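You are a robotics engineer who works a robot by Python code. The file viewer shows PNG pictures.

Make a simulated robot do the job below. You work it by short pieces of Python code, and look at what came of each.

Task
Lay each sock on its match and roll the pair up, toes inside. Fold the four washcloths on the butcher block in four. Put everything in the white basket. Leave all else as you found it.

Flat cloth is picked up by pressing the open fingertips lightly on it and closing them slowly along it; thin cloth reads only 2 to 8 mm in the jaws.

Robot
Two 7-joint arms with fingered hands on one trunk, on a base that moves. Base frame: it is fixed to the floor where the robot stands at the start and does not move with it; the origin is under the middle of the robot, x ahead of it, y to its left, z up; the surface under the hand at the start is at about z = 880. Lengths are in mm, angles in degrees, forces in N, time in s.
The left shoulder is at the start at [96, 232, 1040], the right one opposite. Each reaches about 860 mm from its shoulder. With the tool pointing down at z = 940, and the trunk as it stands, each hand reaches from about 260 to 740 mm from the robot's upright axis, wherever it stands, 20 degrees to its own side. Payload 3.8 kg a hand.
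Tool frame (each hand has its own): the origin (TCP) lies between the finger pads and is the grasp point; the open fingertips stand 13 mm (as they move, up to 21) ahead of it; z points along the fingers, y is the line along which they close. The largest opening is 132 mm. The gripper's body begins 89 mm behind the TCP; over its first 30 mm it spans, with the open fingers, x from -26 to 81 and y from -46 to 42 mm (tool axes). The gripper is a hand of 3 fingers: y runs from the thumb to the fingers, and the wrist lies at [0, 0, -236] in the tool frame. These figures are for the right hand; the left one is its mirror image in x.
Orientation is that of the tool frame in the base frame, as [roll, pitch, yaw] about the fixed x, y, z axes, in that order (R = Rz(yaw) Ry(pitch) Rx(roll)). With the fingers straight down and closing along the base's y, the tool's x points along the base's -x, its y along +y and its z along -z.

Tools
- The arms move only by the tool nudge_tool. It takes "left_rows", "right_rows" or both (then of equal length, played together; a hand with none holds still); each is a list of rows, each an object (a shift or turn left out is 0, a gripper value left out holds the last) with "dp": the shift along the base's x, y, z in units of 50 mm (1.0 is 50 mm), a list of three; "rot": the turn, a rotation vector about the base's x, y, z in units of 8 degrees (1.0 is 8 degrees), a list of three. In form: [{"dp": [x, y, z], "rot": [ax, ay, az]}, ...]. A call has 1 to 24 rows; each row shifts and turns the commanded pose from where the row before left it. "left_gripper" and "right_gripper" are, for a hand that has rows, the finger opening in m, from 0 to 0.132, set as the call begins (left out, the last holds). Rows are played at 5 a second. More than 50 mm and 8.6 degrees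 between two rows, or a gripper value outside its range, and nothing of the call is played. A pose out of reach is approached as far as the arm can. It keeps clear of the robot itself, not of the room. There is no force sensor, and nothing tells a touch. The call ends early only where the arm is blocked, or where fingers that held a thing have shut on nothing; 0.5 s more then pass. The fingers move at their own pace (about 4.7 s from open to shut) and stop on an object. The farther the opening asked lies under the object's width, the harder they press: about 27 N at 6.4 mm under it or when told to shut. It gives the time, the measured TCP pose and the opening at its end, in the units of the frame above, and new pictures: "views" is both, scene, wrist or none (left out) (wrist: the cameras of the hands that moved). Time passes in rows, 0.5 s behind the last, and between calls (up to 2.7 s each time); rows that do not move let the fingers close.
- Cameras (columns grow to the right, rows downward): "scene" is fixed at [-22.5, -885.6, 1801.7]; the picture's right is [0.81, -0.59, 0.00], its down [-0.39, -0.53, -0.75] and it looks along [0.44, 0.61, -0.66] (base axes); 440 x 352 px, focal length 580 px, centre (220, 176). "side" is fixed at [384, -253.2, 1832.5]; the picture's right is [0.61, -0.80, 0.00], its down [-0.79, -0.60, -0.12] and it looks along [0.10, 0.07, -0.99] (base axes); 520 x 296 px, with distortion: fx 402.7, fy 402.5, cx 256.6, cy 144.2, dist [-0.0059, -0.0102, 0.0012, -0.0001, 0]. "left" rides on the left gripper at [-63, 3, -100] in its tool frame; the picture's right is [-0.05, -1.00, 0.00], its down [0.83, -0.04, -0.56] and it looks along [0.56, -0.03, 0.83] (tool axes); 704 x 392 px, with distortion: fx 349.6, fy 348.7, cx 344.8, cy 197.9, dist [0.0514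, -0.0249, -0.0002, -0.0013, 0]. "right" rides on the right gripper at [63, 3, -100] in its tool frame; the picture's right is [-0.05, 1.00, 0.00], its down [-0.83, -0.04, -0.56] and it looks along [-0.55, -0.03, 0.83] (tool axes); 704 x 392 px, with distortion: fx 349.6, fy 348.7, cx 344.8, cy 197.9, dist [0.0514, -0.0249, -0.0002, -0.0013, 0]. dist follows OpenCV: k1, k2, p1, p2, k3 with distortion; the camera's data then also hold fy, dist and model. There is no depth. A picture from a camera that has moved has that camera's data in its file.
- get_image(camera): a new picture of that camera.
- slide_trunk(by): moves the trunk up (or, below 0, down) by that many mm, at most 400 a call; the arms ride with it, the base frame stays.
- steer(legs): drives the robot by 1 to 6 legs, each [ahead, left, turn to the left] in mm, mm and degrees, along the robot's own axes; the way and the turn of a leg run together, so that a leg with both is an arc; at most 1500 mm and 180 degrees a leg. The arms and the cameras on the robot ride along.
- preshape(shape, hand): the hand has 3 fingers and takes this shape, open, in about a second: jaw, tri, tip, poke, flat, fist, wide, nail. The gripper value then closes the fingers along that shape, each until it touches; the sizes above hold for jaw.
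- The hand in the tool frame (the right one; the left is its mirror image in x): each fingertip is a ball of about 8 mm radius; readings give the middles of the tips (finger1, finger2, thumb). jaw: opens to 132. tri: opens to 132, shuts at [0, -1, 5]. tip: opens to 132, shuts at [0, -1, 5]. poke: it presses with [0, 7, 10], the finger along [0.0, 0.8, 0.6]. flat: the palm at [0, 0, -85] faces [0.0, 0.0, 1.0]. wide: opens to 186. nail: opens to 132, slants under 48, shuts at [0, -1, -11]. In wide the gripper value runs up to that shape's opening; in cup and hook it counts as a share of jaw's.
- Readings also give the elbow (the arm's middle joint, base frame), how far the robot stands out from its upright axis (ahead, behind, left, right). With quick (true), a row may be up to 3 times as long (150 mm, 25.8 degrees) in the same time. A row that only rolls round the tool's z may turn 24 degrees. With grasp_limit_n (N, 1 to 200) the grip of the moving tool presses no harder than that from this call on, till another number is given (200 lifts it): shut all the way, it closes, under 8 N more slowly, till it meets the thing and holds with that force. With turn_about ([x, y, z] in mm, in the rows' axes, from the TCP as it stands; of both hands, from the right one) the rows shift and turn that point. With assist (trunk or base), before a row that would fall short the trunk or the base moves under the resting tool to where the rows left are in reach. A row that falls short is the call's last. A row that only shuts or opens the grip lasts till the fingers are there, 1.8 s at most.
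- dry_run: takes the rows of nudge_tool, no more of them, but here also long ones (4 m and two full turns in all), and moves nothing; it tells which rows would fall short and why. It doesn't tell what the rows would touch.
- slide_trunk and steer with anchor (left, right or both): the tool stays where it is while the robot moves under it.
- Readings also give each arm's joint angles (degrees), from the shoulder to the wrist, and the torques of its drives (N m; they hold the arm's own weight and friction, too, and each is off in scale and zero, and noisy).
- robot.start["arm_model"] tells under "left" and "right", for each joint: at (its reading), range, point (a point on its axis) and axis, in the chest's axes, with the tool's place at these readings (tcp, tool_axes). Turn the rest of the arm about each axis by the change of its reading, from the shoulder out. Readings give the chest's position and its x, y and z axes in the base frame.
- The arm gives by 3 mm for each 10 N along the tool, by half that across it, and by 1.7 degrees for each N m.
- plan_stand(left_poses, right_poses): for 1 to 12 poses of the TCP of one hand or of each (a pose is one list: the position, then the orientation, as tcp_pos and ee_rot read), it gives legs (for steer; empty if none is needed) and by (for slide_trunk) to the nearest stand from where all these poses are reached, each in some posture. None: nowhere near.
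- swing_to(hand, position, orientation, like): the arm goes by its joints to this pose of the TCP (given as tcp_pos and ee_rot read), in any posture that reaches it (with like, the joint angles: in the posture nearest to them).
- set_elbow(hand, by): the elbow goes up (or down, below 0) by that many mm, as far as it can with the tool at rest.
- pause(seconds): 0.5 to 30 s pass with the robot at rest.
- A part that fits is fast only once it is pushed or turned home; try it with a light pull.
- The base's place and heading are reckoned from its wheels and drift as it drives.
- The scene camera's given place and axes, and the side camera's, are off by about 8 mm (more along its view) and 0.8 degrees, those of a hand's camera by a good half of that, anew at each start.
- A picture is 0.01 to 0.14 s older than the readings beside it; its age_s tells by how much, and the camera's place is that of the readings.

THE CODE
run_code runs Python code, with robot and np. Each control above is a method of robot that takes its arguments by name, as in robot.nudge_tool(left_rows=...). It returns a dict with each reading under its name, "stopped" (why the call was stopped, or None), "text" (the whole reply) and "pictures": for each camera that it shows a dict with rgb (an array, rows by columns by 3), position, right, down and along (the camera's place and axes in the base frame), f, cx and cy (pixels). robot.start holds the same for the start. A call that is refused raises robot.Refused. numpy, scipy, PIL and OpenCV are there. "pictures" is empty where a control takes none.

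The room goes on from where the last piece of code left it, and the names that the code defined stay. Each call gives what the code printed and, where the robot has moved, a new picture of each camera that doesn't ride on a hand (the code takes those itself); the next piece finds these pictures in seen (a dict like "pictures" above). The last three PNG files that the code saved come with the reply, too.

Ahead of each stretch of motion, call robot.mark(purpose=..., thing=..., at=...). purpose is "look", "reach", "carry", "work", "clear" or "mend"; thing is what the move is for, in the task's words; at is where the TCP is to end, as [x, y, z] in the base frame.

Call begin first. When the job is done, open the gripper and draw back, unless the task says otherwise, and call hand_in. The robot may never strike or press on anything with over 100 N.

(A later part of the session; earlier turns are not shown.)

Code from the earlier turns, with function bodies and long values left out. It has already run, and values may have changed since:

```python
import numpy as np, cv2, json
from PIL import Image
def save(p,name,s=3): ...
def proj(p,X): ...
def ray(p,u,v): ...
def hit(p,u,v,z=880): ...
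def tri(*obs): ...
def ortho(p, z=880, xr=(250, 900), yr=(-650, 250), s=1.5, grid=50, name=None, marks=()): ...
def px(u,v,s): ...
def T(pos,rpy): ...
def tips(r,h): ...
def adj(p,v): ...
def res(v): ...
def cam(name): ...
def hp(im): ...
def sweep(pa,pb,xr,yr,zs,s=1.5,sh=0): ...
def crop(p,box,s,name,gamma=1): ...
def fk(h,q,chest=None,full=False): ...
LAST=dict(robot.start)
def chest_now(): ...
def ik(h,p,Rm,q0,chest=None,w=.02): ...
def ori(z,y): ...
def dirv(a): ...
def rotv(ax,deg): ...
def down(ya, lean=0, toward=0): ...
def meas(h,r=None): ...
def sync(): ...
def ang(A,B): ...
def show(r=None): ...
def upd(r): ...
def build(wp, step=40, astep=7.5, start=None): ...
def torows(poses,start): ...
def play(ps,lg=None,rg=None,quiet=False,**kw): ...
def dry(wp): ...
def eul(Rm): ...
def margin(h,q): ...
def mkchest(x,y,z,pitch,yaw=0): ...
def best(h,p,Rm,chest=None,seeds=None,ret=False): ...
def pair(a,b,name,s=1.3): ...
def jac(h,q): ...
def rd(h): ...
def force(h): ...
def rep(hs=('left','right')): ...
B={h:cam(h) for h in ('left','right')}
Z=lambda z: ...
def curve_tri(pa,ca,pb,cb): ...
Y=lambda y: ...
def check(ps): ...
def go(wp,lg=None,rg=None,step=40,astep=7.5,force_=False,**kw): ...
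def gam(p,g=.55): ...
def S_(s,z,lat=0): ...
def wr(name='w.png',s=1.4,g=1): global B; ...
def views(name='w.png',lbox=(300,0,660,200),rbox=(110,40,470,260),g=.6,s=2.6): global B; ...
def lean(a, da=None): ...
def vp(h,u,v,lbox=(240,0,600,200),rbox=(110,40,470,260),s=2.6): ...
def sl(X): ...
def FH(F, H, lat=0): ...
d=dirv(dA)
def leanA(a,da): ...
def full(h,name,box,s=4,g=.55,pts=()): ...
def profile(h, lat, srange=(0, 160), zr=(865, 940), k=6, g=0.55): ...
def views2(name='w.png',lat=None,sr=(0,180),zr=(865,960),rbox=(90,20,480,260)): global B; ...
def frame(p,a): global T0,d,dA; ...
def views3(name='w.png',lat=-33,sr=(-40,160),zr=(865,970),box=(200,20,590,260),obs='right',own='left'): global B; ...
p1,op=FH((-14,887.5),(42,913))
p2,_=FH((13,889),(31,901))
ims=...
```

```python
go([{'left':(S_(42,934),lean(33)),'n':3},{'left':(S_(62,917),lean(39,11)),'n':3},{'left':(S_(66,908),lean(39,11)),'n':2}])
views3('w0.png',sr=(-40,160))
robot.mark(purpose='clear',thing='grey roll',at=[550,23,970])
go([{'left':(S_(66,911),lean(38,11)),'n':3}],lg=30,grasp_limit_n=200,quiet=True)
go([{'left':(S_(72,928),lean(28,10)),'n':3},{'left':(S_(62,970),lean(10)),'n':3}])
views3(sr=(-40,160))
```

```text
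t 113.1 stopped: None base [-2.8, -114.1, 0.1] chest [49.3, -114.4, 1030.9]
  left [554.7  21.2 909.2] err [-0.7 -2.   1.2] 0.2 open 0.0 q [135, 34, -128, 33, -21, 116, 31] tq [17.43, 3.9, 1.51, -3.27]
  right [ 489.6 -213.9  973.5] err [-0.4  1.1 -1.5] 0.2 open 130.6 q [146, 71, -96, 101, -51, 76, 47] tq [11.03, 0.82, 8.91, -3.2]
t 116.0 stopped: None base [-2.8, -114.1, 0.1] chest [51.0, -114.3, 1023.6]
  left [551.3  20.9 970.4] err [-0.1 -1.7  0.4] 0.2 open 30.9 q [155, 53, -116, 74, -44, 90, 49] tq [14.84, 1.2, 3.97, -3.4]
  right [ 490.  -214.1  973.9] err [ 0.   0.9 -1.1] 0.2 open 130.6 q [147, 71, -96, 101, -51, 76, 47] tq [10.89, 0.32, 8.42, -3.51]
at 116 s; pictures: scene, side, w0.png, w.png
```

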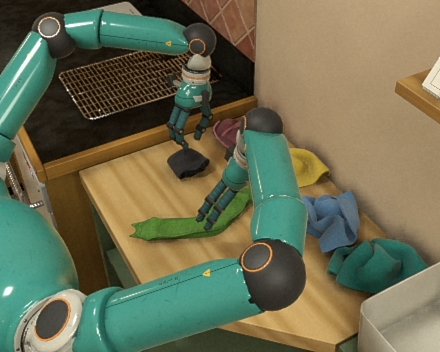

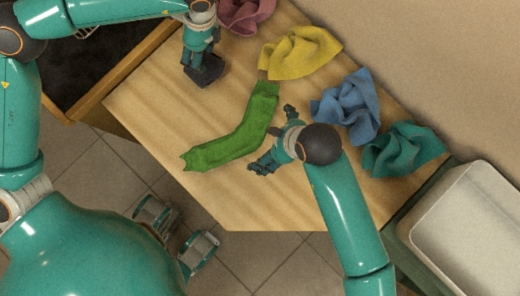

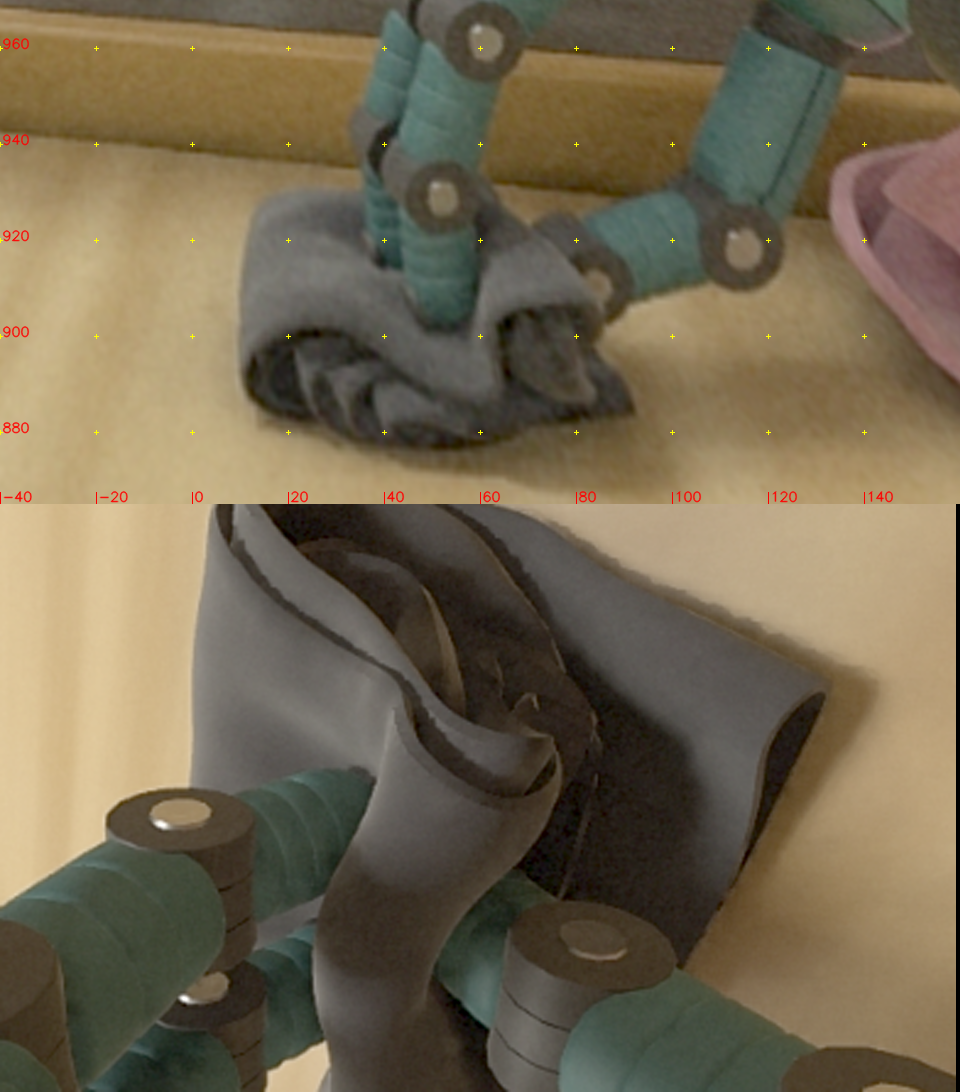

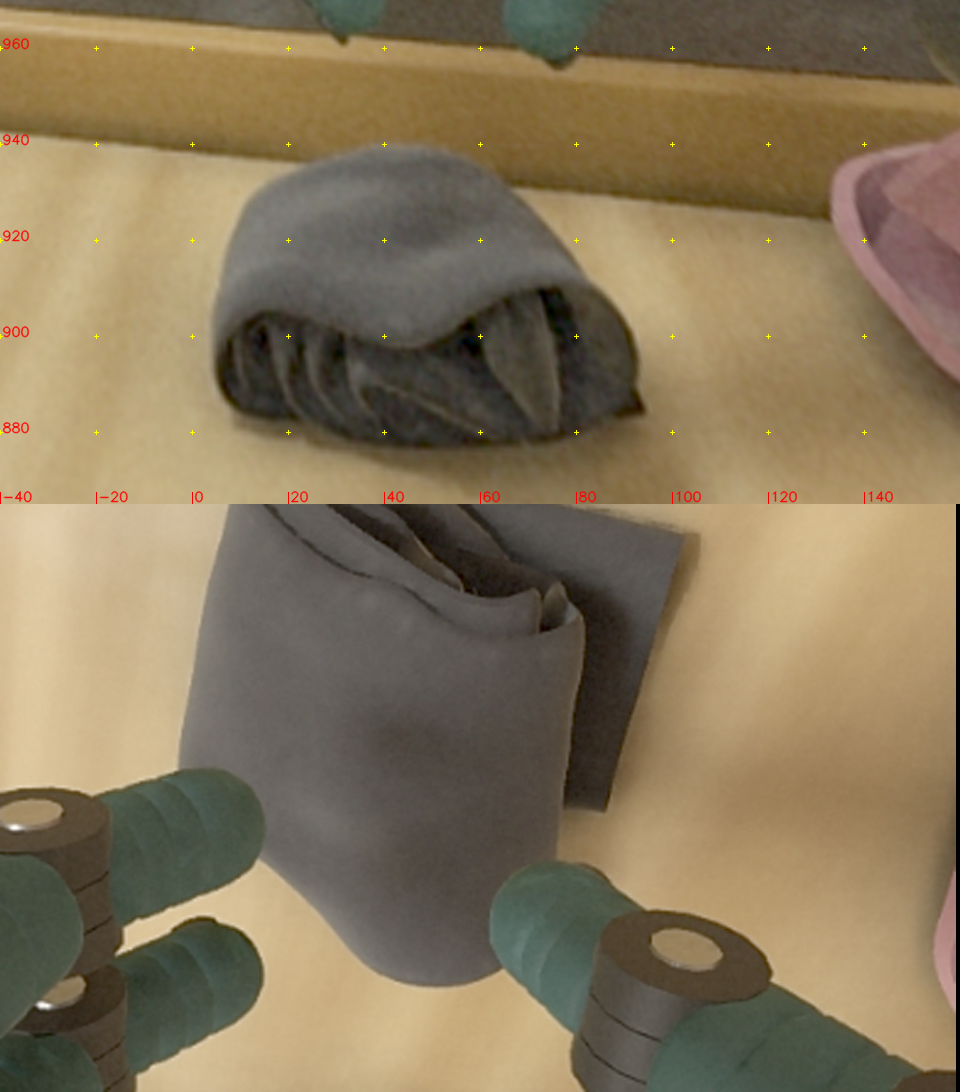

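```python
ims=[ortho(p,z,(280,660),(-240,-20),2.2,grid=20) for p,z in ((B['right'],880),(cam('side'),882),(cam('scene'),882))]
Image.fromarray(np.hstack(ims)).save('o0.png')
frame((324,-76),-32)
robot.mark(purpose='reach',thing='toes of the green pair',at=S_(21,890).tolist())
go([{'left':((490,30,985),down(182,10,-90)),'right':((400,-150,965),down(165,6,100))},
    {'left':((435,25,965),down(170,18,-100)),'right':(S_(24,930),lean(0))}],lg=132,rg=31)
wr(g=.8,s=1.2)
ims=[ortho(p,z,(290,450),(-180,-30),4,grid=10,marks=[S_(s,0) for s in (0,21,44)]) for p,z in ((B['right'],880),(B['left'],882))]
Image.fromarray(np.hstack(ims)).save('o.png')
```

```text
t 118.0 stopped: None base [-2.8, -114.0, 0.1] chest [50.9, -114.3, 1023.2]
  left [434.7  22.6 965.5] err [-0.3 -2.4  0.5] 0.3 open 131.6 q [147, 82, -94, 115, -52, 76, 50] tq [10.39, -0.9, 4.96, -2.63]
  right [343.8 -88.2 928.5] err [-0.6  0.5 -1.5] 0.5 open 35.0 q [154, 44, -90, 116, -58, 76, 130] tq [9.73, 2.7, 7.52, -4.18]
at 118 s; pictures: scene, side, o0.png, w.png, o.png
```

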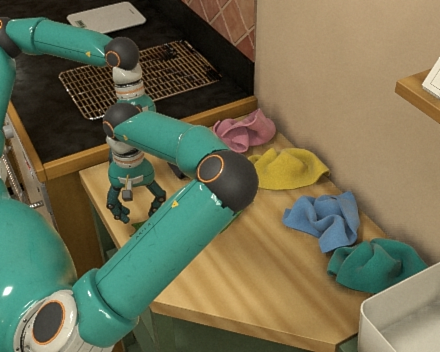

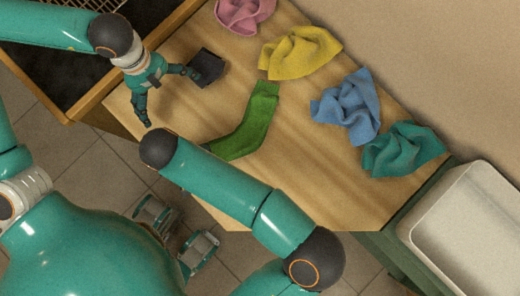

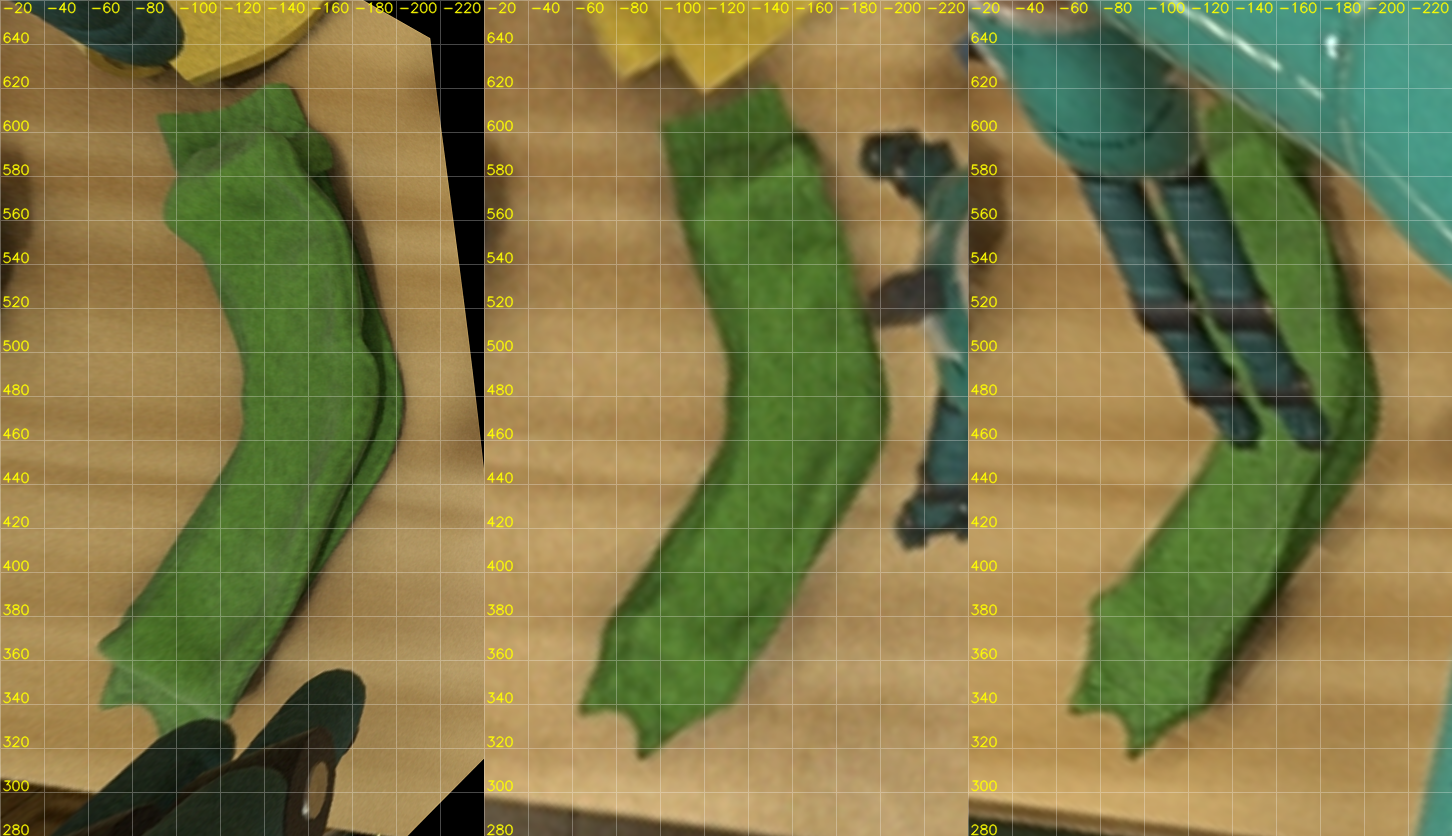

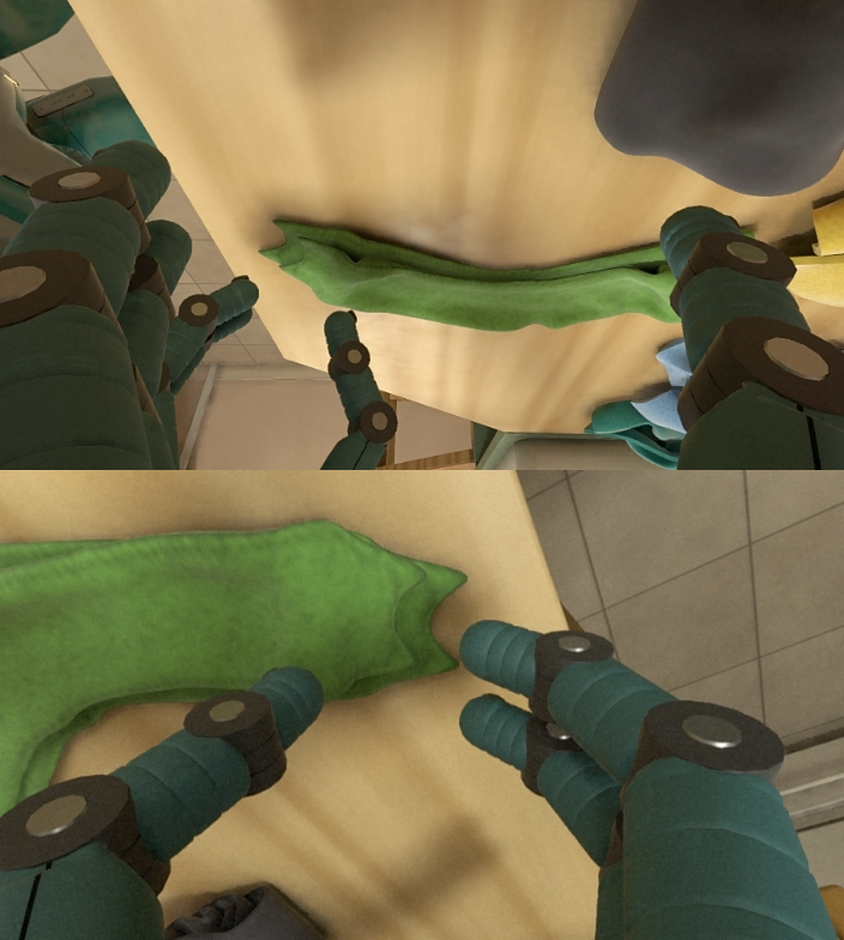

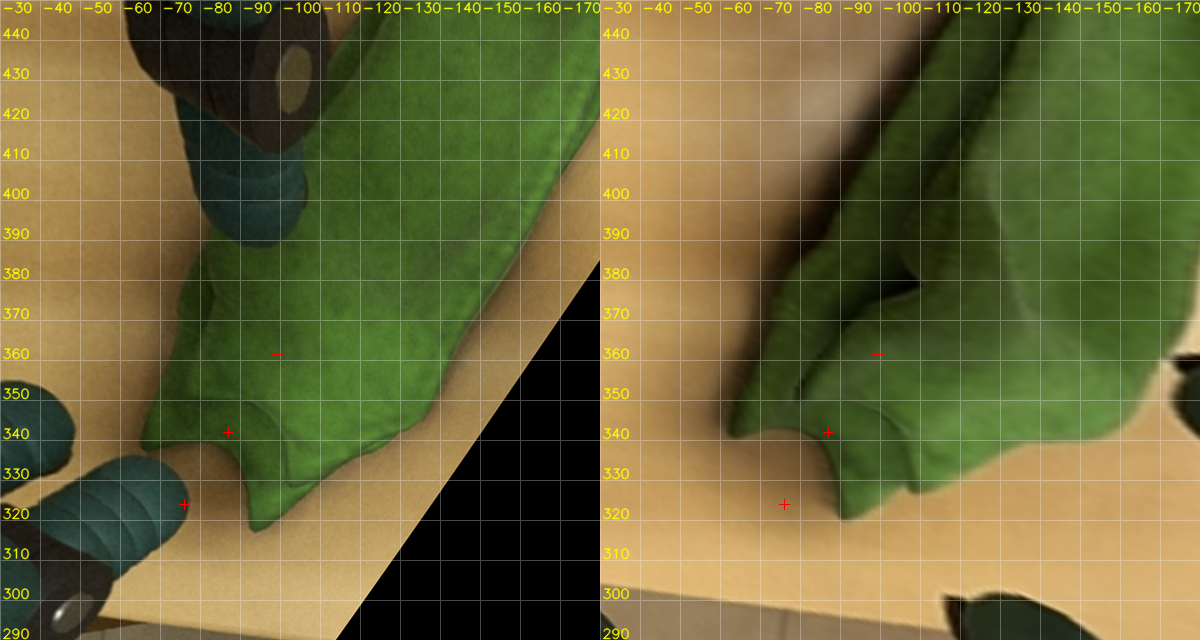

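```python
frame((327.5,-79),-32);LAT=0
go([{'right':(S_(23,903),lean(0)),'step':14},{'right':(S_(23,888.5),None),'step':8}])
robot.mark(purpose='work',thing='green pair: roll from the toes',at=S_(108,903).tolist())
go([{'right':(S_(32,888.5),None),'n':5},{'n':2}],rg=0,grasp_limit_n=15)
go([{'right':(S_(35,914),lean(4)),'step':12}])
print(LAST['right_fingertips'])
def vR(name='w.png',lat=33,sr=(-20,180),g=None): views3(name,lat,sr,box=(90,20,480,260),obs='left',own='right')
vR()
```

```text
t 119.2 stopped: None base [-2.8, -114.1, 0.1] chest [50.6, -114.4, 1023.3]
  left [434.7  22.4 965.6] err [-0.3 -2.6  0.6] 0.2 open 131.6 q [147, 82, -94, 115, -52, 76, 50] tq [10.63, -0.73, 4.74, -2.39]
  right [346.9 -90.5 891.4] err [-0.1  0.7  2.9] 0.4 open 30.9 q [151, 43, -93, 118, -63, 72, 132] tq [8.18, 0.87, 4.22, -2.21]
t 121.1 stopped: None base [-2.7, -114.1, 0.1] chest [51.0, -114.4, 1023.2]
  left [435.   22.5 965.5] err [ 0.  -2.5  0.5] 0.2 open 131.6 q [147, 82, -94, 115, -52, 76, 50] tq [11.22, -0.48, 4.94, -2.54]
  right [354.9 -94.9 890.1] err [0.3 1.1 1.6] 0.3 open 3.7 q [150, 44, -93, 118, -64, 73, 131] tq [8.33, 1.71, 5.38, -2.46]
t 122.3 stopped: None base [-2.8, -114.0, 0.1] chest [51.1, -114.1, 1023.2]
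  left [435.1  22.7 965.5] err [ 0.1 -2.3  0.5] 0.2 open 131.6 q [147, 82, -94, 115, -52, 76, 50] tq [10.77, -0.67, 4.84, -2.38]
  right [356.4 -97.1 912.8] err [-0.8  0.4 -1.2] 0.2 open 2.7 q [149, 47, -90, 115, -59, 75, 126] tq [11.16, 2.57, 7.68, -3.21]
[[12.7, 0.6, 4.7], [-12.3, 0.4, 4.2], [-0.7, -12.5, 2.2]]
at 122 s; pictures: scene, side, w.png
```

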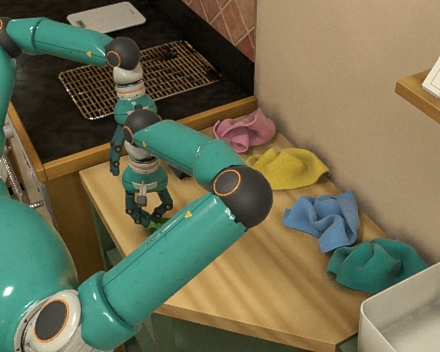

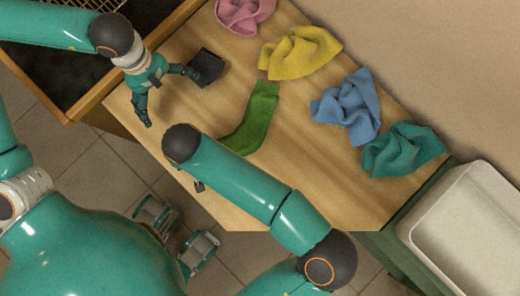

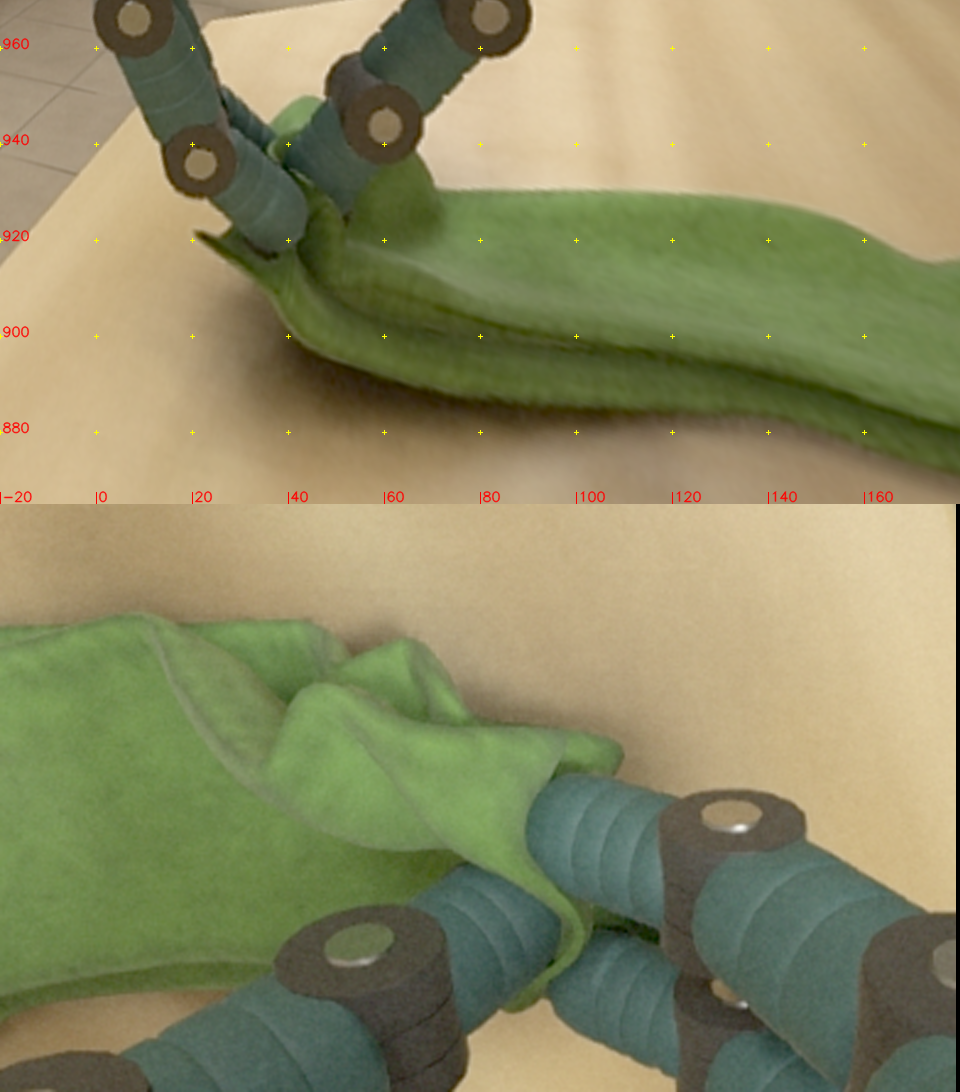

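```python
go([{'right':(S_(46,930),lean(19)),'step':12},{'right':(S_(70,932),lean(35)),'step':12},{'right':(S_(90,920),lean(46)),'step':12},{'right':(S_(104,910),lean(50)),'step':9},{'right':(S_(112,902),lean(50)),'step':9}])
vR()
```

```text
t 124.9 stopped: None base [-2.8, -114.1, 0.1] chest [50.8, -114.3, 1024.5]
  left [435.1  22.6 965.5] err [ 0.1 -2.4  0.5] 0.2 open 131.6 q [147, 82, -94, 115, -52, 76, 50] tq [10.98, -0.8, 4.79, -2.41]
  right [ 421.9 -137.6  901.6] err [-0.6  0.8 -0.4] 0.2 open 2.4 q [121, 55, -82, 87, -32, 87, 87] tq [12.56, 2.71, 8.71, -0.83]
at 125 s; pictures: scene, side, w.png
```

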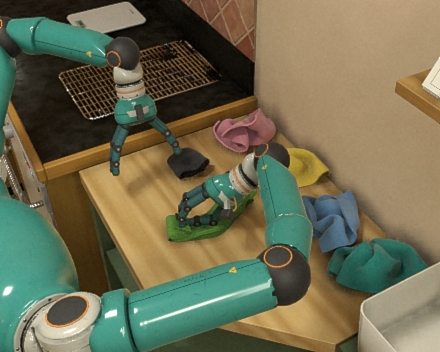

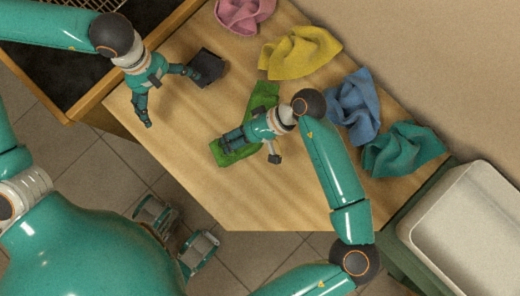

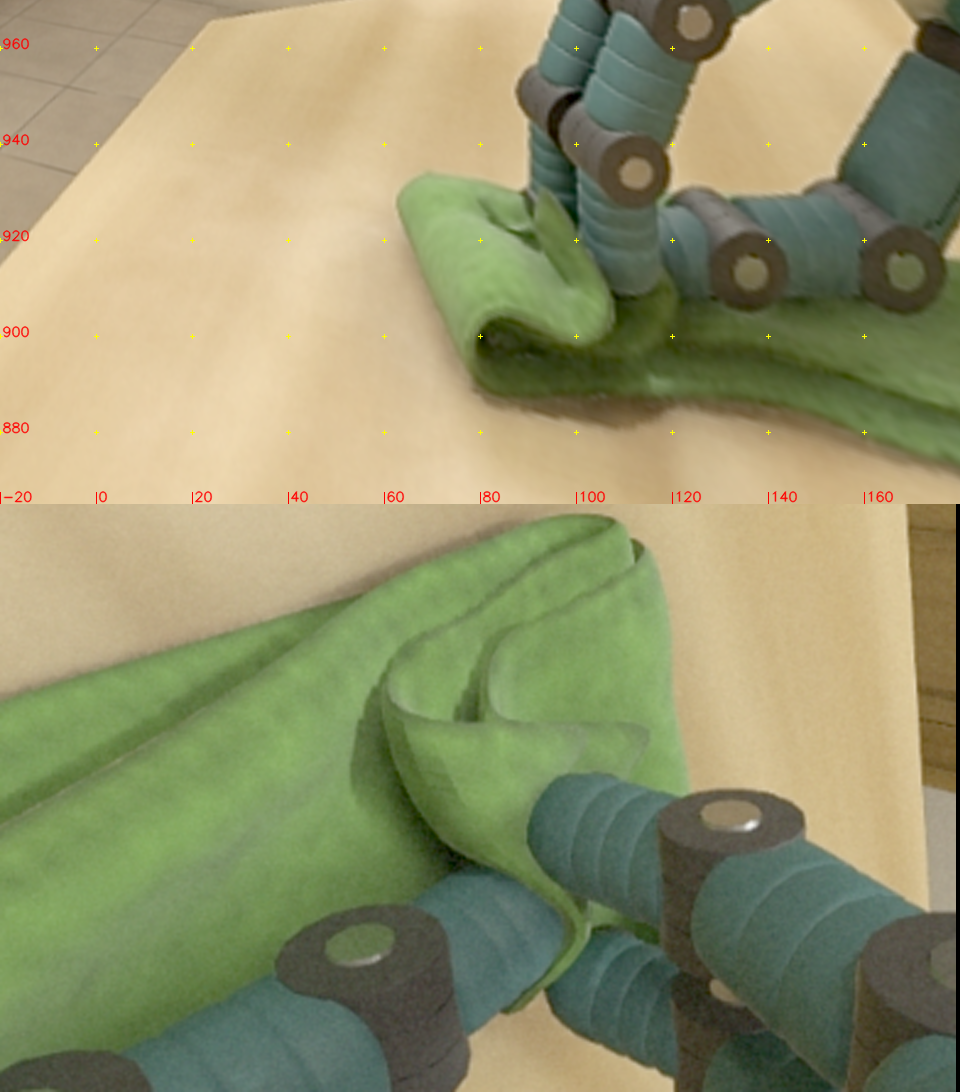

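```python
go([{'right':(S_(112,906),lean(50)),'n':4}],rg=26,grasp_limit_n=200,quiet=True)
print([sl(t) for t in tips(LAST,'right')])
vR('w0.png')
```

```text
[array([ 93., -12., 918.]), array([ 93.,  12., 918.]), array([121.,   1., 886.])]
at 126 s; pictures: scene, side, w0.png
```

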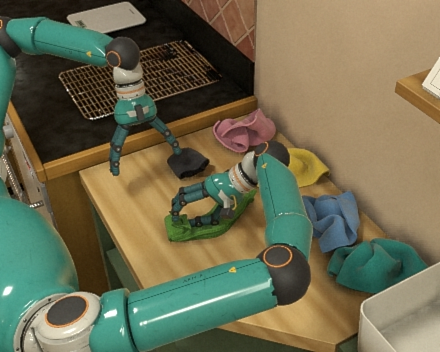

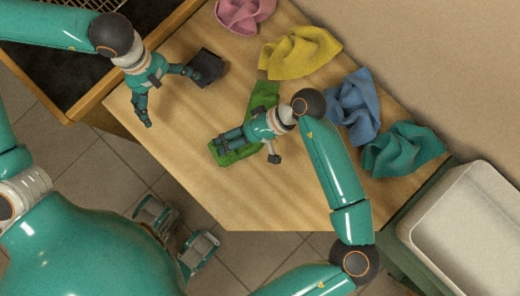

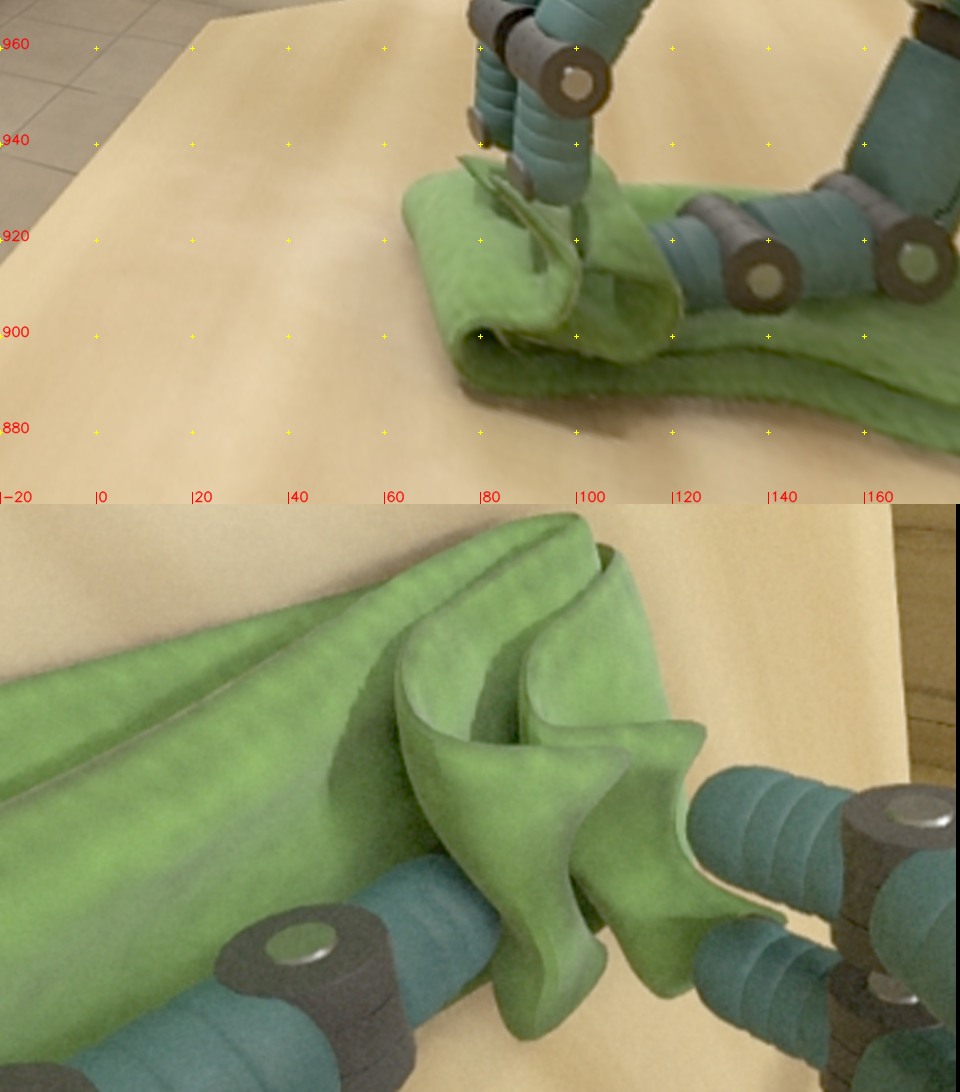

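```python
a1,o1=FH((74,928),(132,900));a2,o2=FH((72,909),(136,903));a3,_=FH((104,903),(168,903));a4,_=FH((126,897),(190,903));print(o1,o2)
go([{'right':a1,'n':4},{'right':a2,'n':3},{'right':a3,'n':3},{'right':a4,'n':3}],rg=48)
vR('w0.png',sr=(20,220))
a5,_=FH((118,925),(182,928))
go([{'right':a5,'n':2}],quiet=True)
vR(sr=(20,220))
```

```text
48.40496875241847 48.280634719952786
t 129.2 stopped: None base [-2.8, -114.1, 0.1] chest [51.0, -114.4, 1023.5]
  left [435.   22.7 965.5] err [ 0.  -2.3  0.5] 0.2 open 131.6 q [147, 82, -94, 115, -52, 76, 50] tq [10.93, -0.63, 4.9, -2.41]
  right [ 459.8 -160.7  903.4] err [-0.5  1.3 -1. ] 0.1 open 47.6 q [146, 53, -95, 108, -69, 81, 114] tq [10.99, 1.96, 7.93, -3.67]
at 130 s; pictures: scene, side, w0.png, w.png
```

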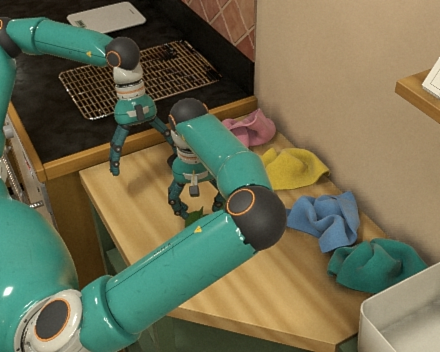

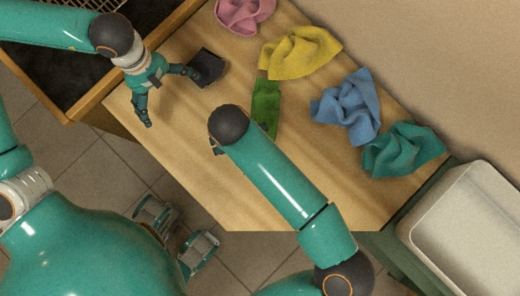

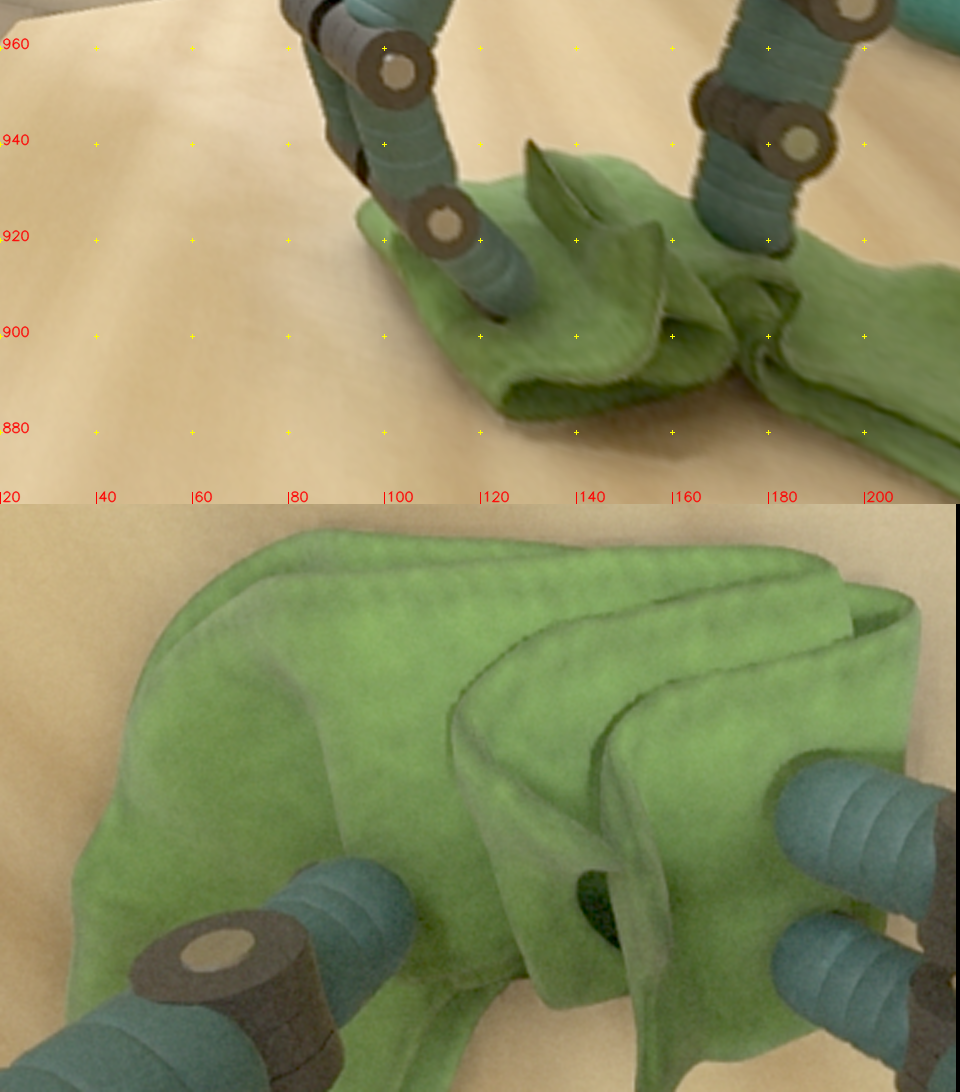

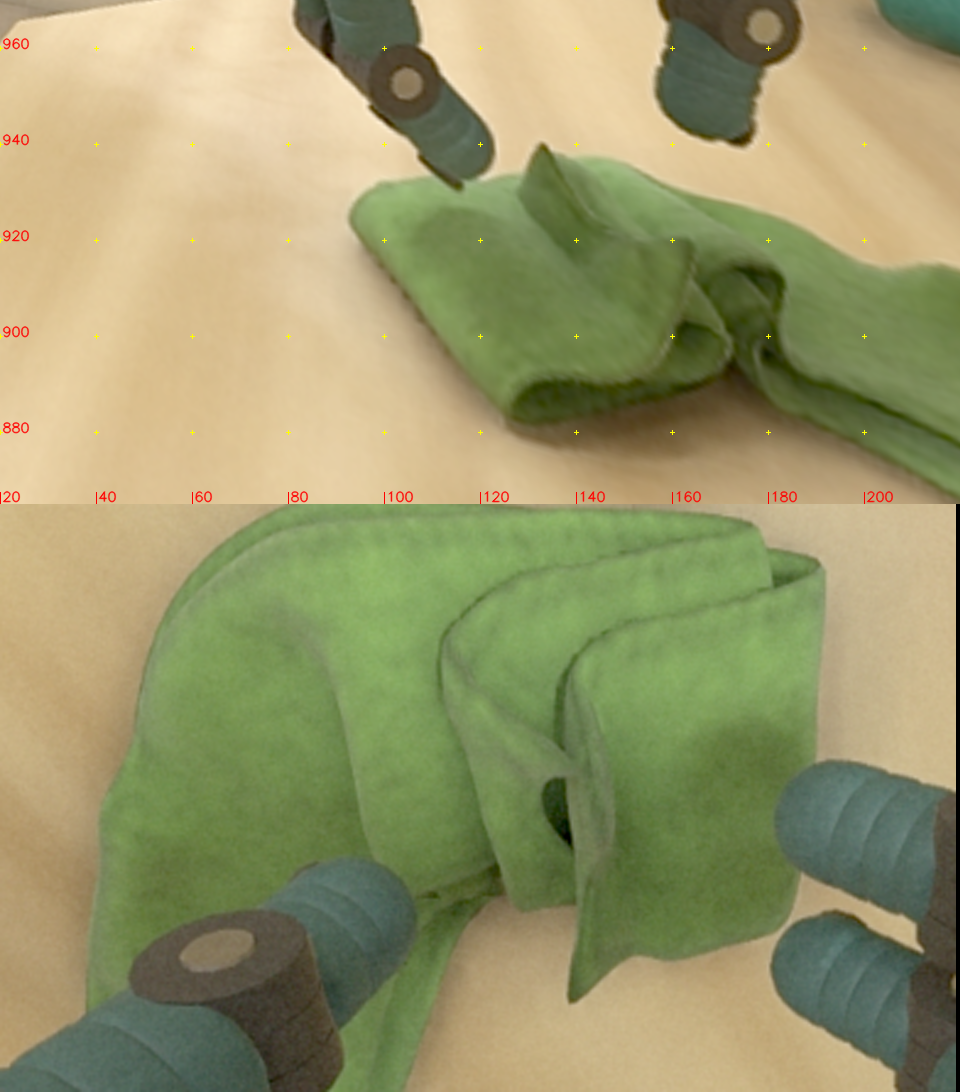

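```python
ims=[ortho(p,z,(380,660),(-260,-60),2.6,grid=20,marks=[S_(s,0) for s in (120,145,170)]) for p,z in ((B['right'],886),(B['left'],884))]
Image.fromarray(np.hstack(ims)).save('o.png')
```

```text
at 130 s; pictures: o.png
```

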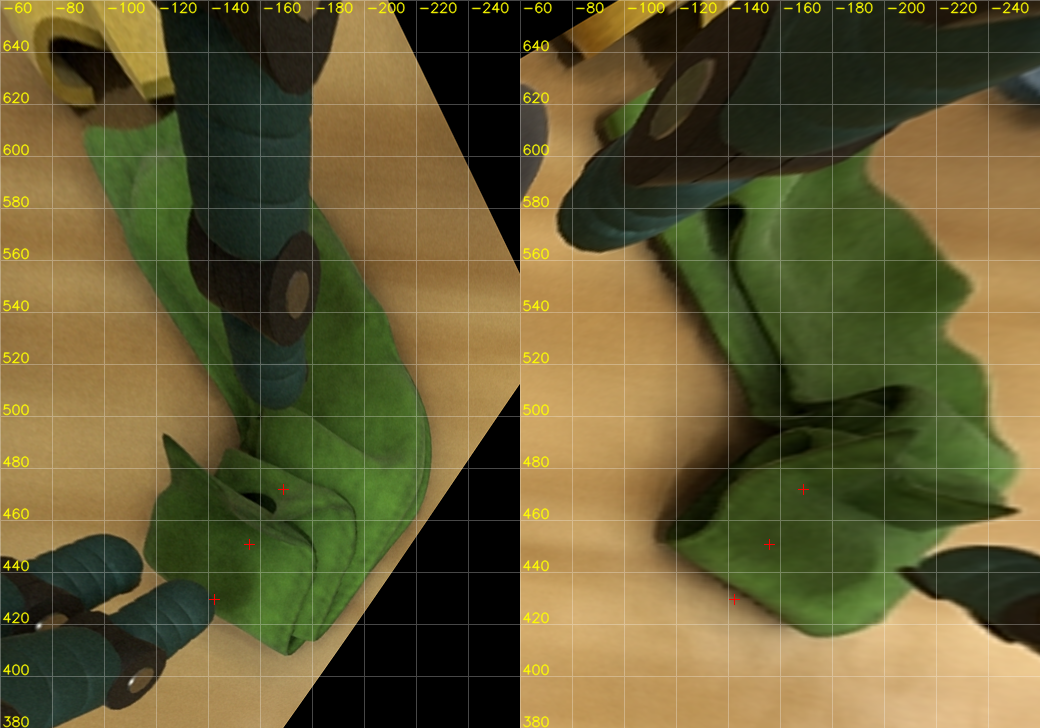

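```python
frame((426,-145),-33)
p1,op=FH((-14,883.5),(20,893));print(op)
robot.mark(purpose='work',thing='green pair: tuck the toes in',at=S_(35,906).tolist())
go([{'right':(p1[0]+Z(28),p1[1]),'n':5},{'right':p1,'step':10}],rg=op)
p2,_=FH((6,884),(23,892))
go([{'right':p2,'n':4},{'n':2}],rg=0,grasp_limit_n=15)
print(LAST['right_fingertips'])
vR('w0.png',sr=(-80,120))
go([{'right':(S_(-22,908,6),lean(-8)),'n':4},{'right':(S_(-28,928,6),lean(22)),'n':4},{'right':(S_(-8,936,4),lean(58)),'n':5}],astep=8)
vR(sr=(-80,120),lat=36)
```

```text
19.302266216207705
t 132.5 stopped: None base [-2.8, -114.0, 0.1] chest [51.0, -114.3, 1023.0]
  left [434.9  22.6 965.6] err [-0.1 -2.4  0.6] 0.2 open 131.6 q [148, 82, -94, 115, -52, 77, 50] tq [10.81, -0.37, 4.87, -2.31]
  right [ 425.7 -144.   893.1] err [-1.   1.4  0.8] 0.1 open 20.1 q [152, 46, -98, 117, -75, 80, 130] tq [9.73, 2.27, 6.32, -3.08]
t 134.2 stopped: None base [-2.8, -114.1, 0.1] chest [50.9, -114.4, 1023.7]
  left [434.9  22.5 965.4] err [-0.1 -2.5  0.4] 0.2 open 131.6 q [147, 82, -94, 115, -52, 76, 50] tq [11.17, -0.75, 4.85, -2.35]
  right [ 435.3 -149.8  893. ] err [-0.5  1.6  1.4] 0.1 open 0.0 q [153, 42, -99, 119, -82, 84, 136] tq [9.57, 2.24, 5.63, -2.45]
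[[12.5, 4.6, 5.5], [-11.3, 5.5, 6.5], [0.5, -8.4, 5.3]]
t 137.4 stopped: None base [-2.8, -114.0, 0.1] chest [51.0, -114.3, 1023.7]
  left [435.   22.7 965.5] err [ 0.  -2.3  0.5] 0.2 open 131.6 q [147, 82, -94, 115, -52, 76, 50] tq [10.87, -0.86, 4.9, -2.53]
  right [ 421.3 -136.2  935.3] err [-0.2  1.1 -0.7] 0.2 open 0.0 q [118, 54, -77, 83, -26, 91, 89] tq [13.53, 2.87, 8.95, -0.24]
at 138 s; pictures: scene, side, w0.png, w.png
```

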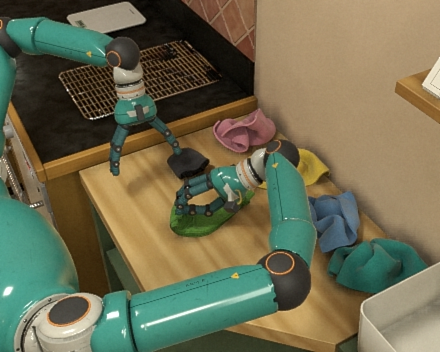

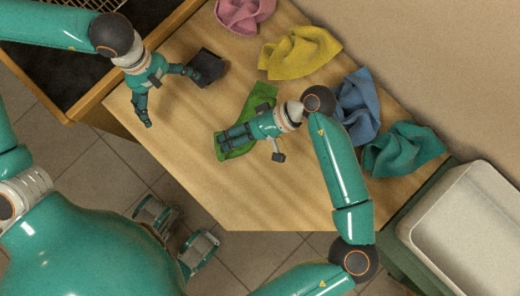

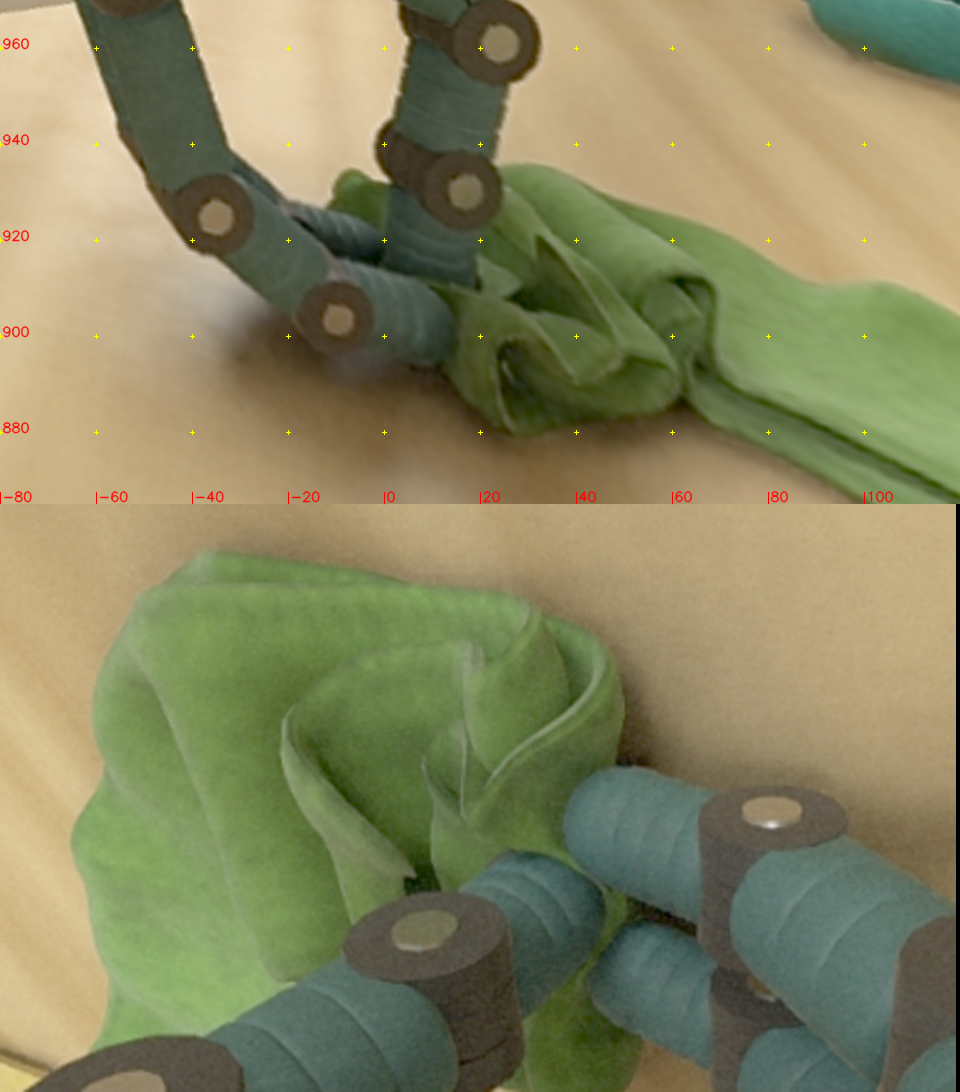

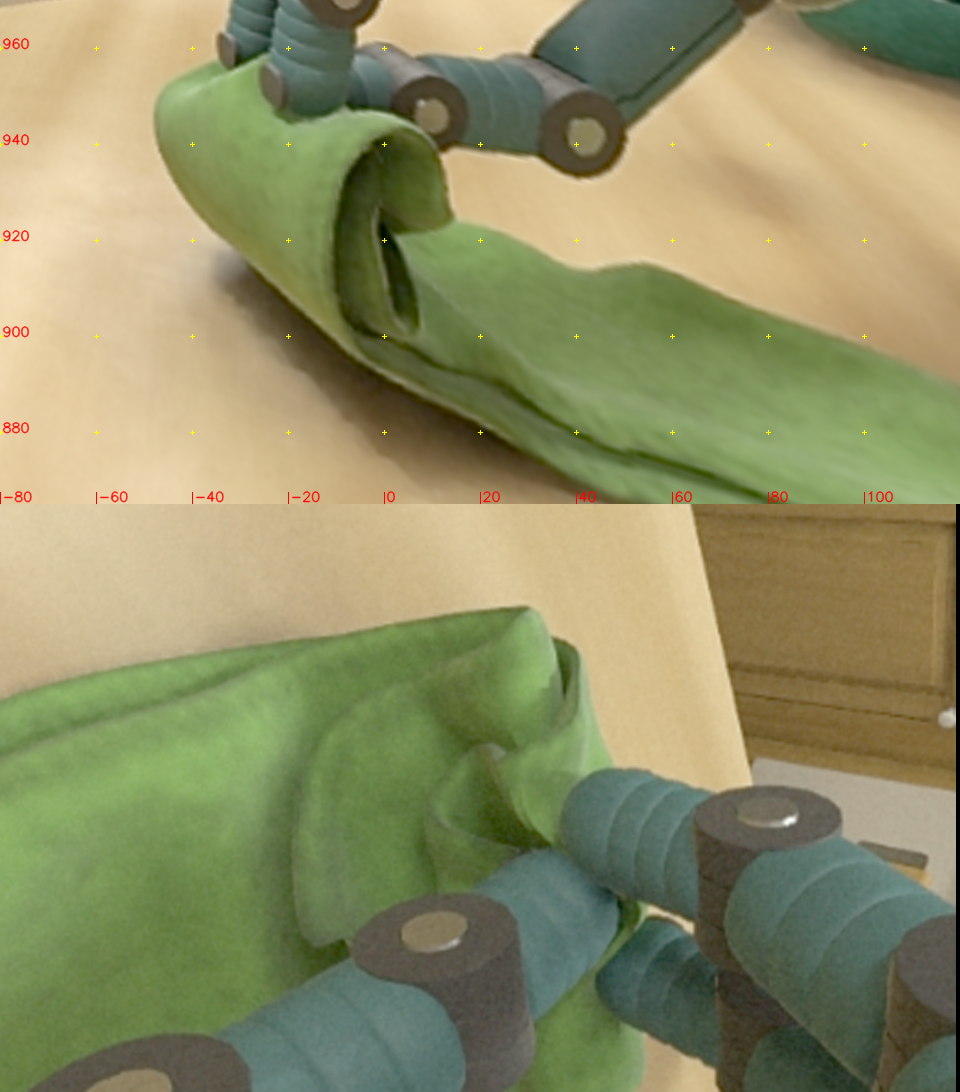

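```python
go([{'right':(S_(12,930,5),lean(62)),'step':10},{'right':(S_(28,918,8),lean(56,-27)),'step':10}])
vR(sr=(-70,130),lat=38)
ims=[ortho(p,z,(360,640),(-230,-50),2.4,grid=20,marks=[meas('right')[0]]) for p,z in ((B['left'],882),(cam('side'),884),(cam('scene'),884))]
Image.fromarray(np.hstack(ims)).save('o.png')
```

```text
t 142.1 stopped: None base [-2.8, -114.0, 0.1] chest [51.1, -114.2, 1023.7]
  left [435.1  23.  965.4] err [ 0.1 -2.   0.4] 0.2 open 131.6 q [147, 82, -94, 115, -52, 76, 50] tq [10.61, -0.21, 4.81, -2.51]
  right [ 453.2 -152.7  918.6] err [-0.6  0.8  0.6] 0.2 open 0.0 q [119, 48, -78, 70, -30, 102, 81] tq [14.22, 3.06, 8.06, -0.16]
at 142 s; pictures: scene, side, w.png, o.png
```

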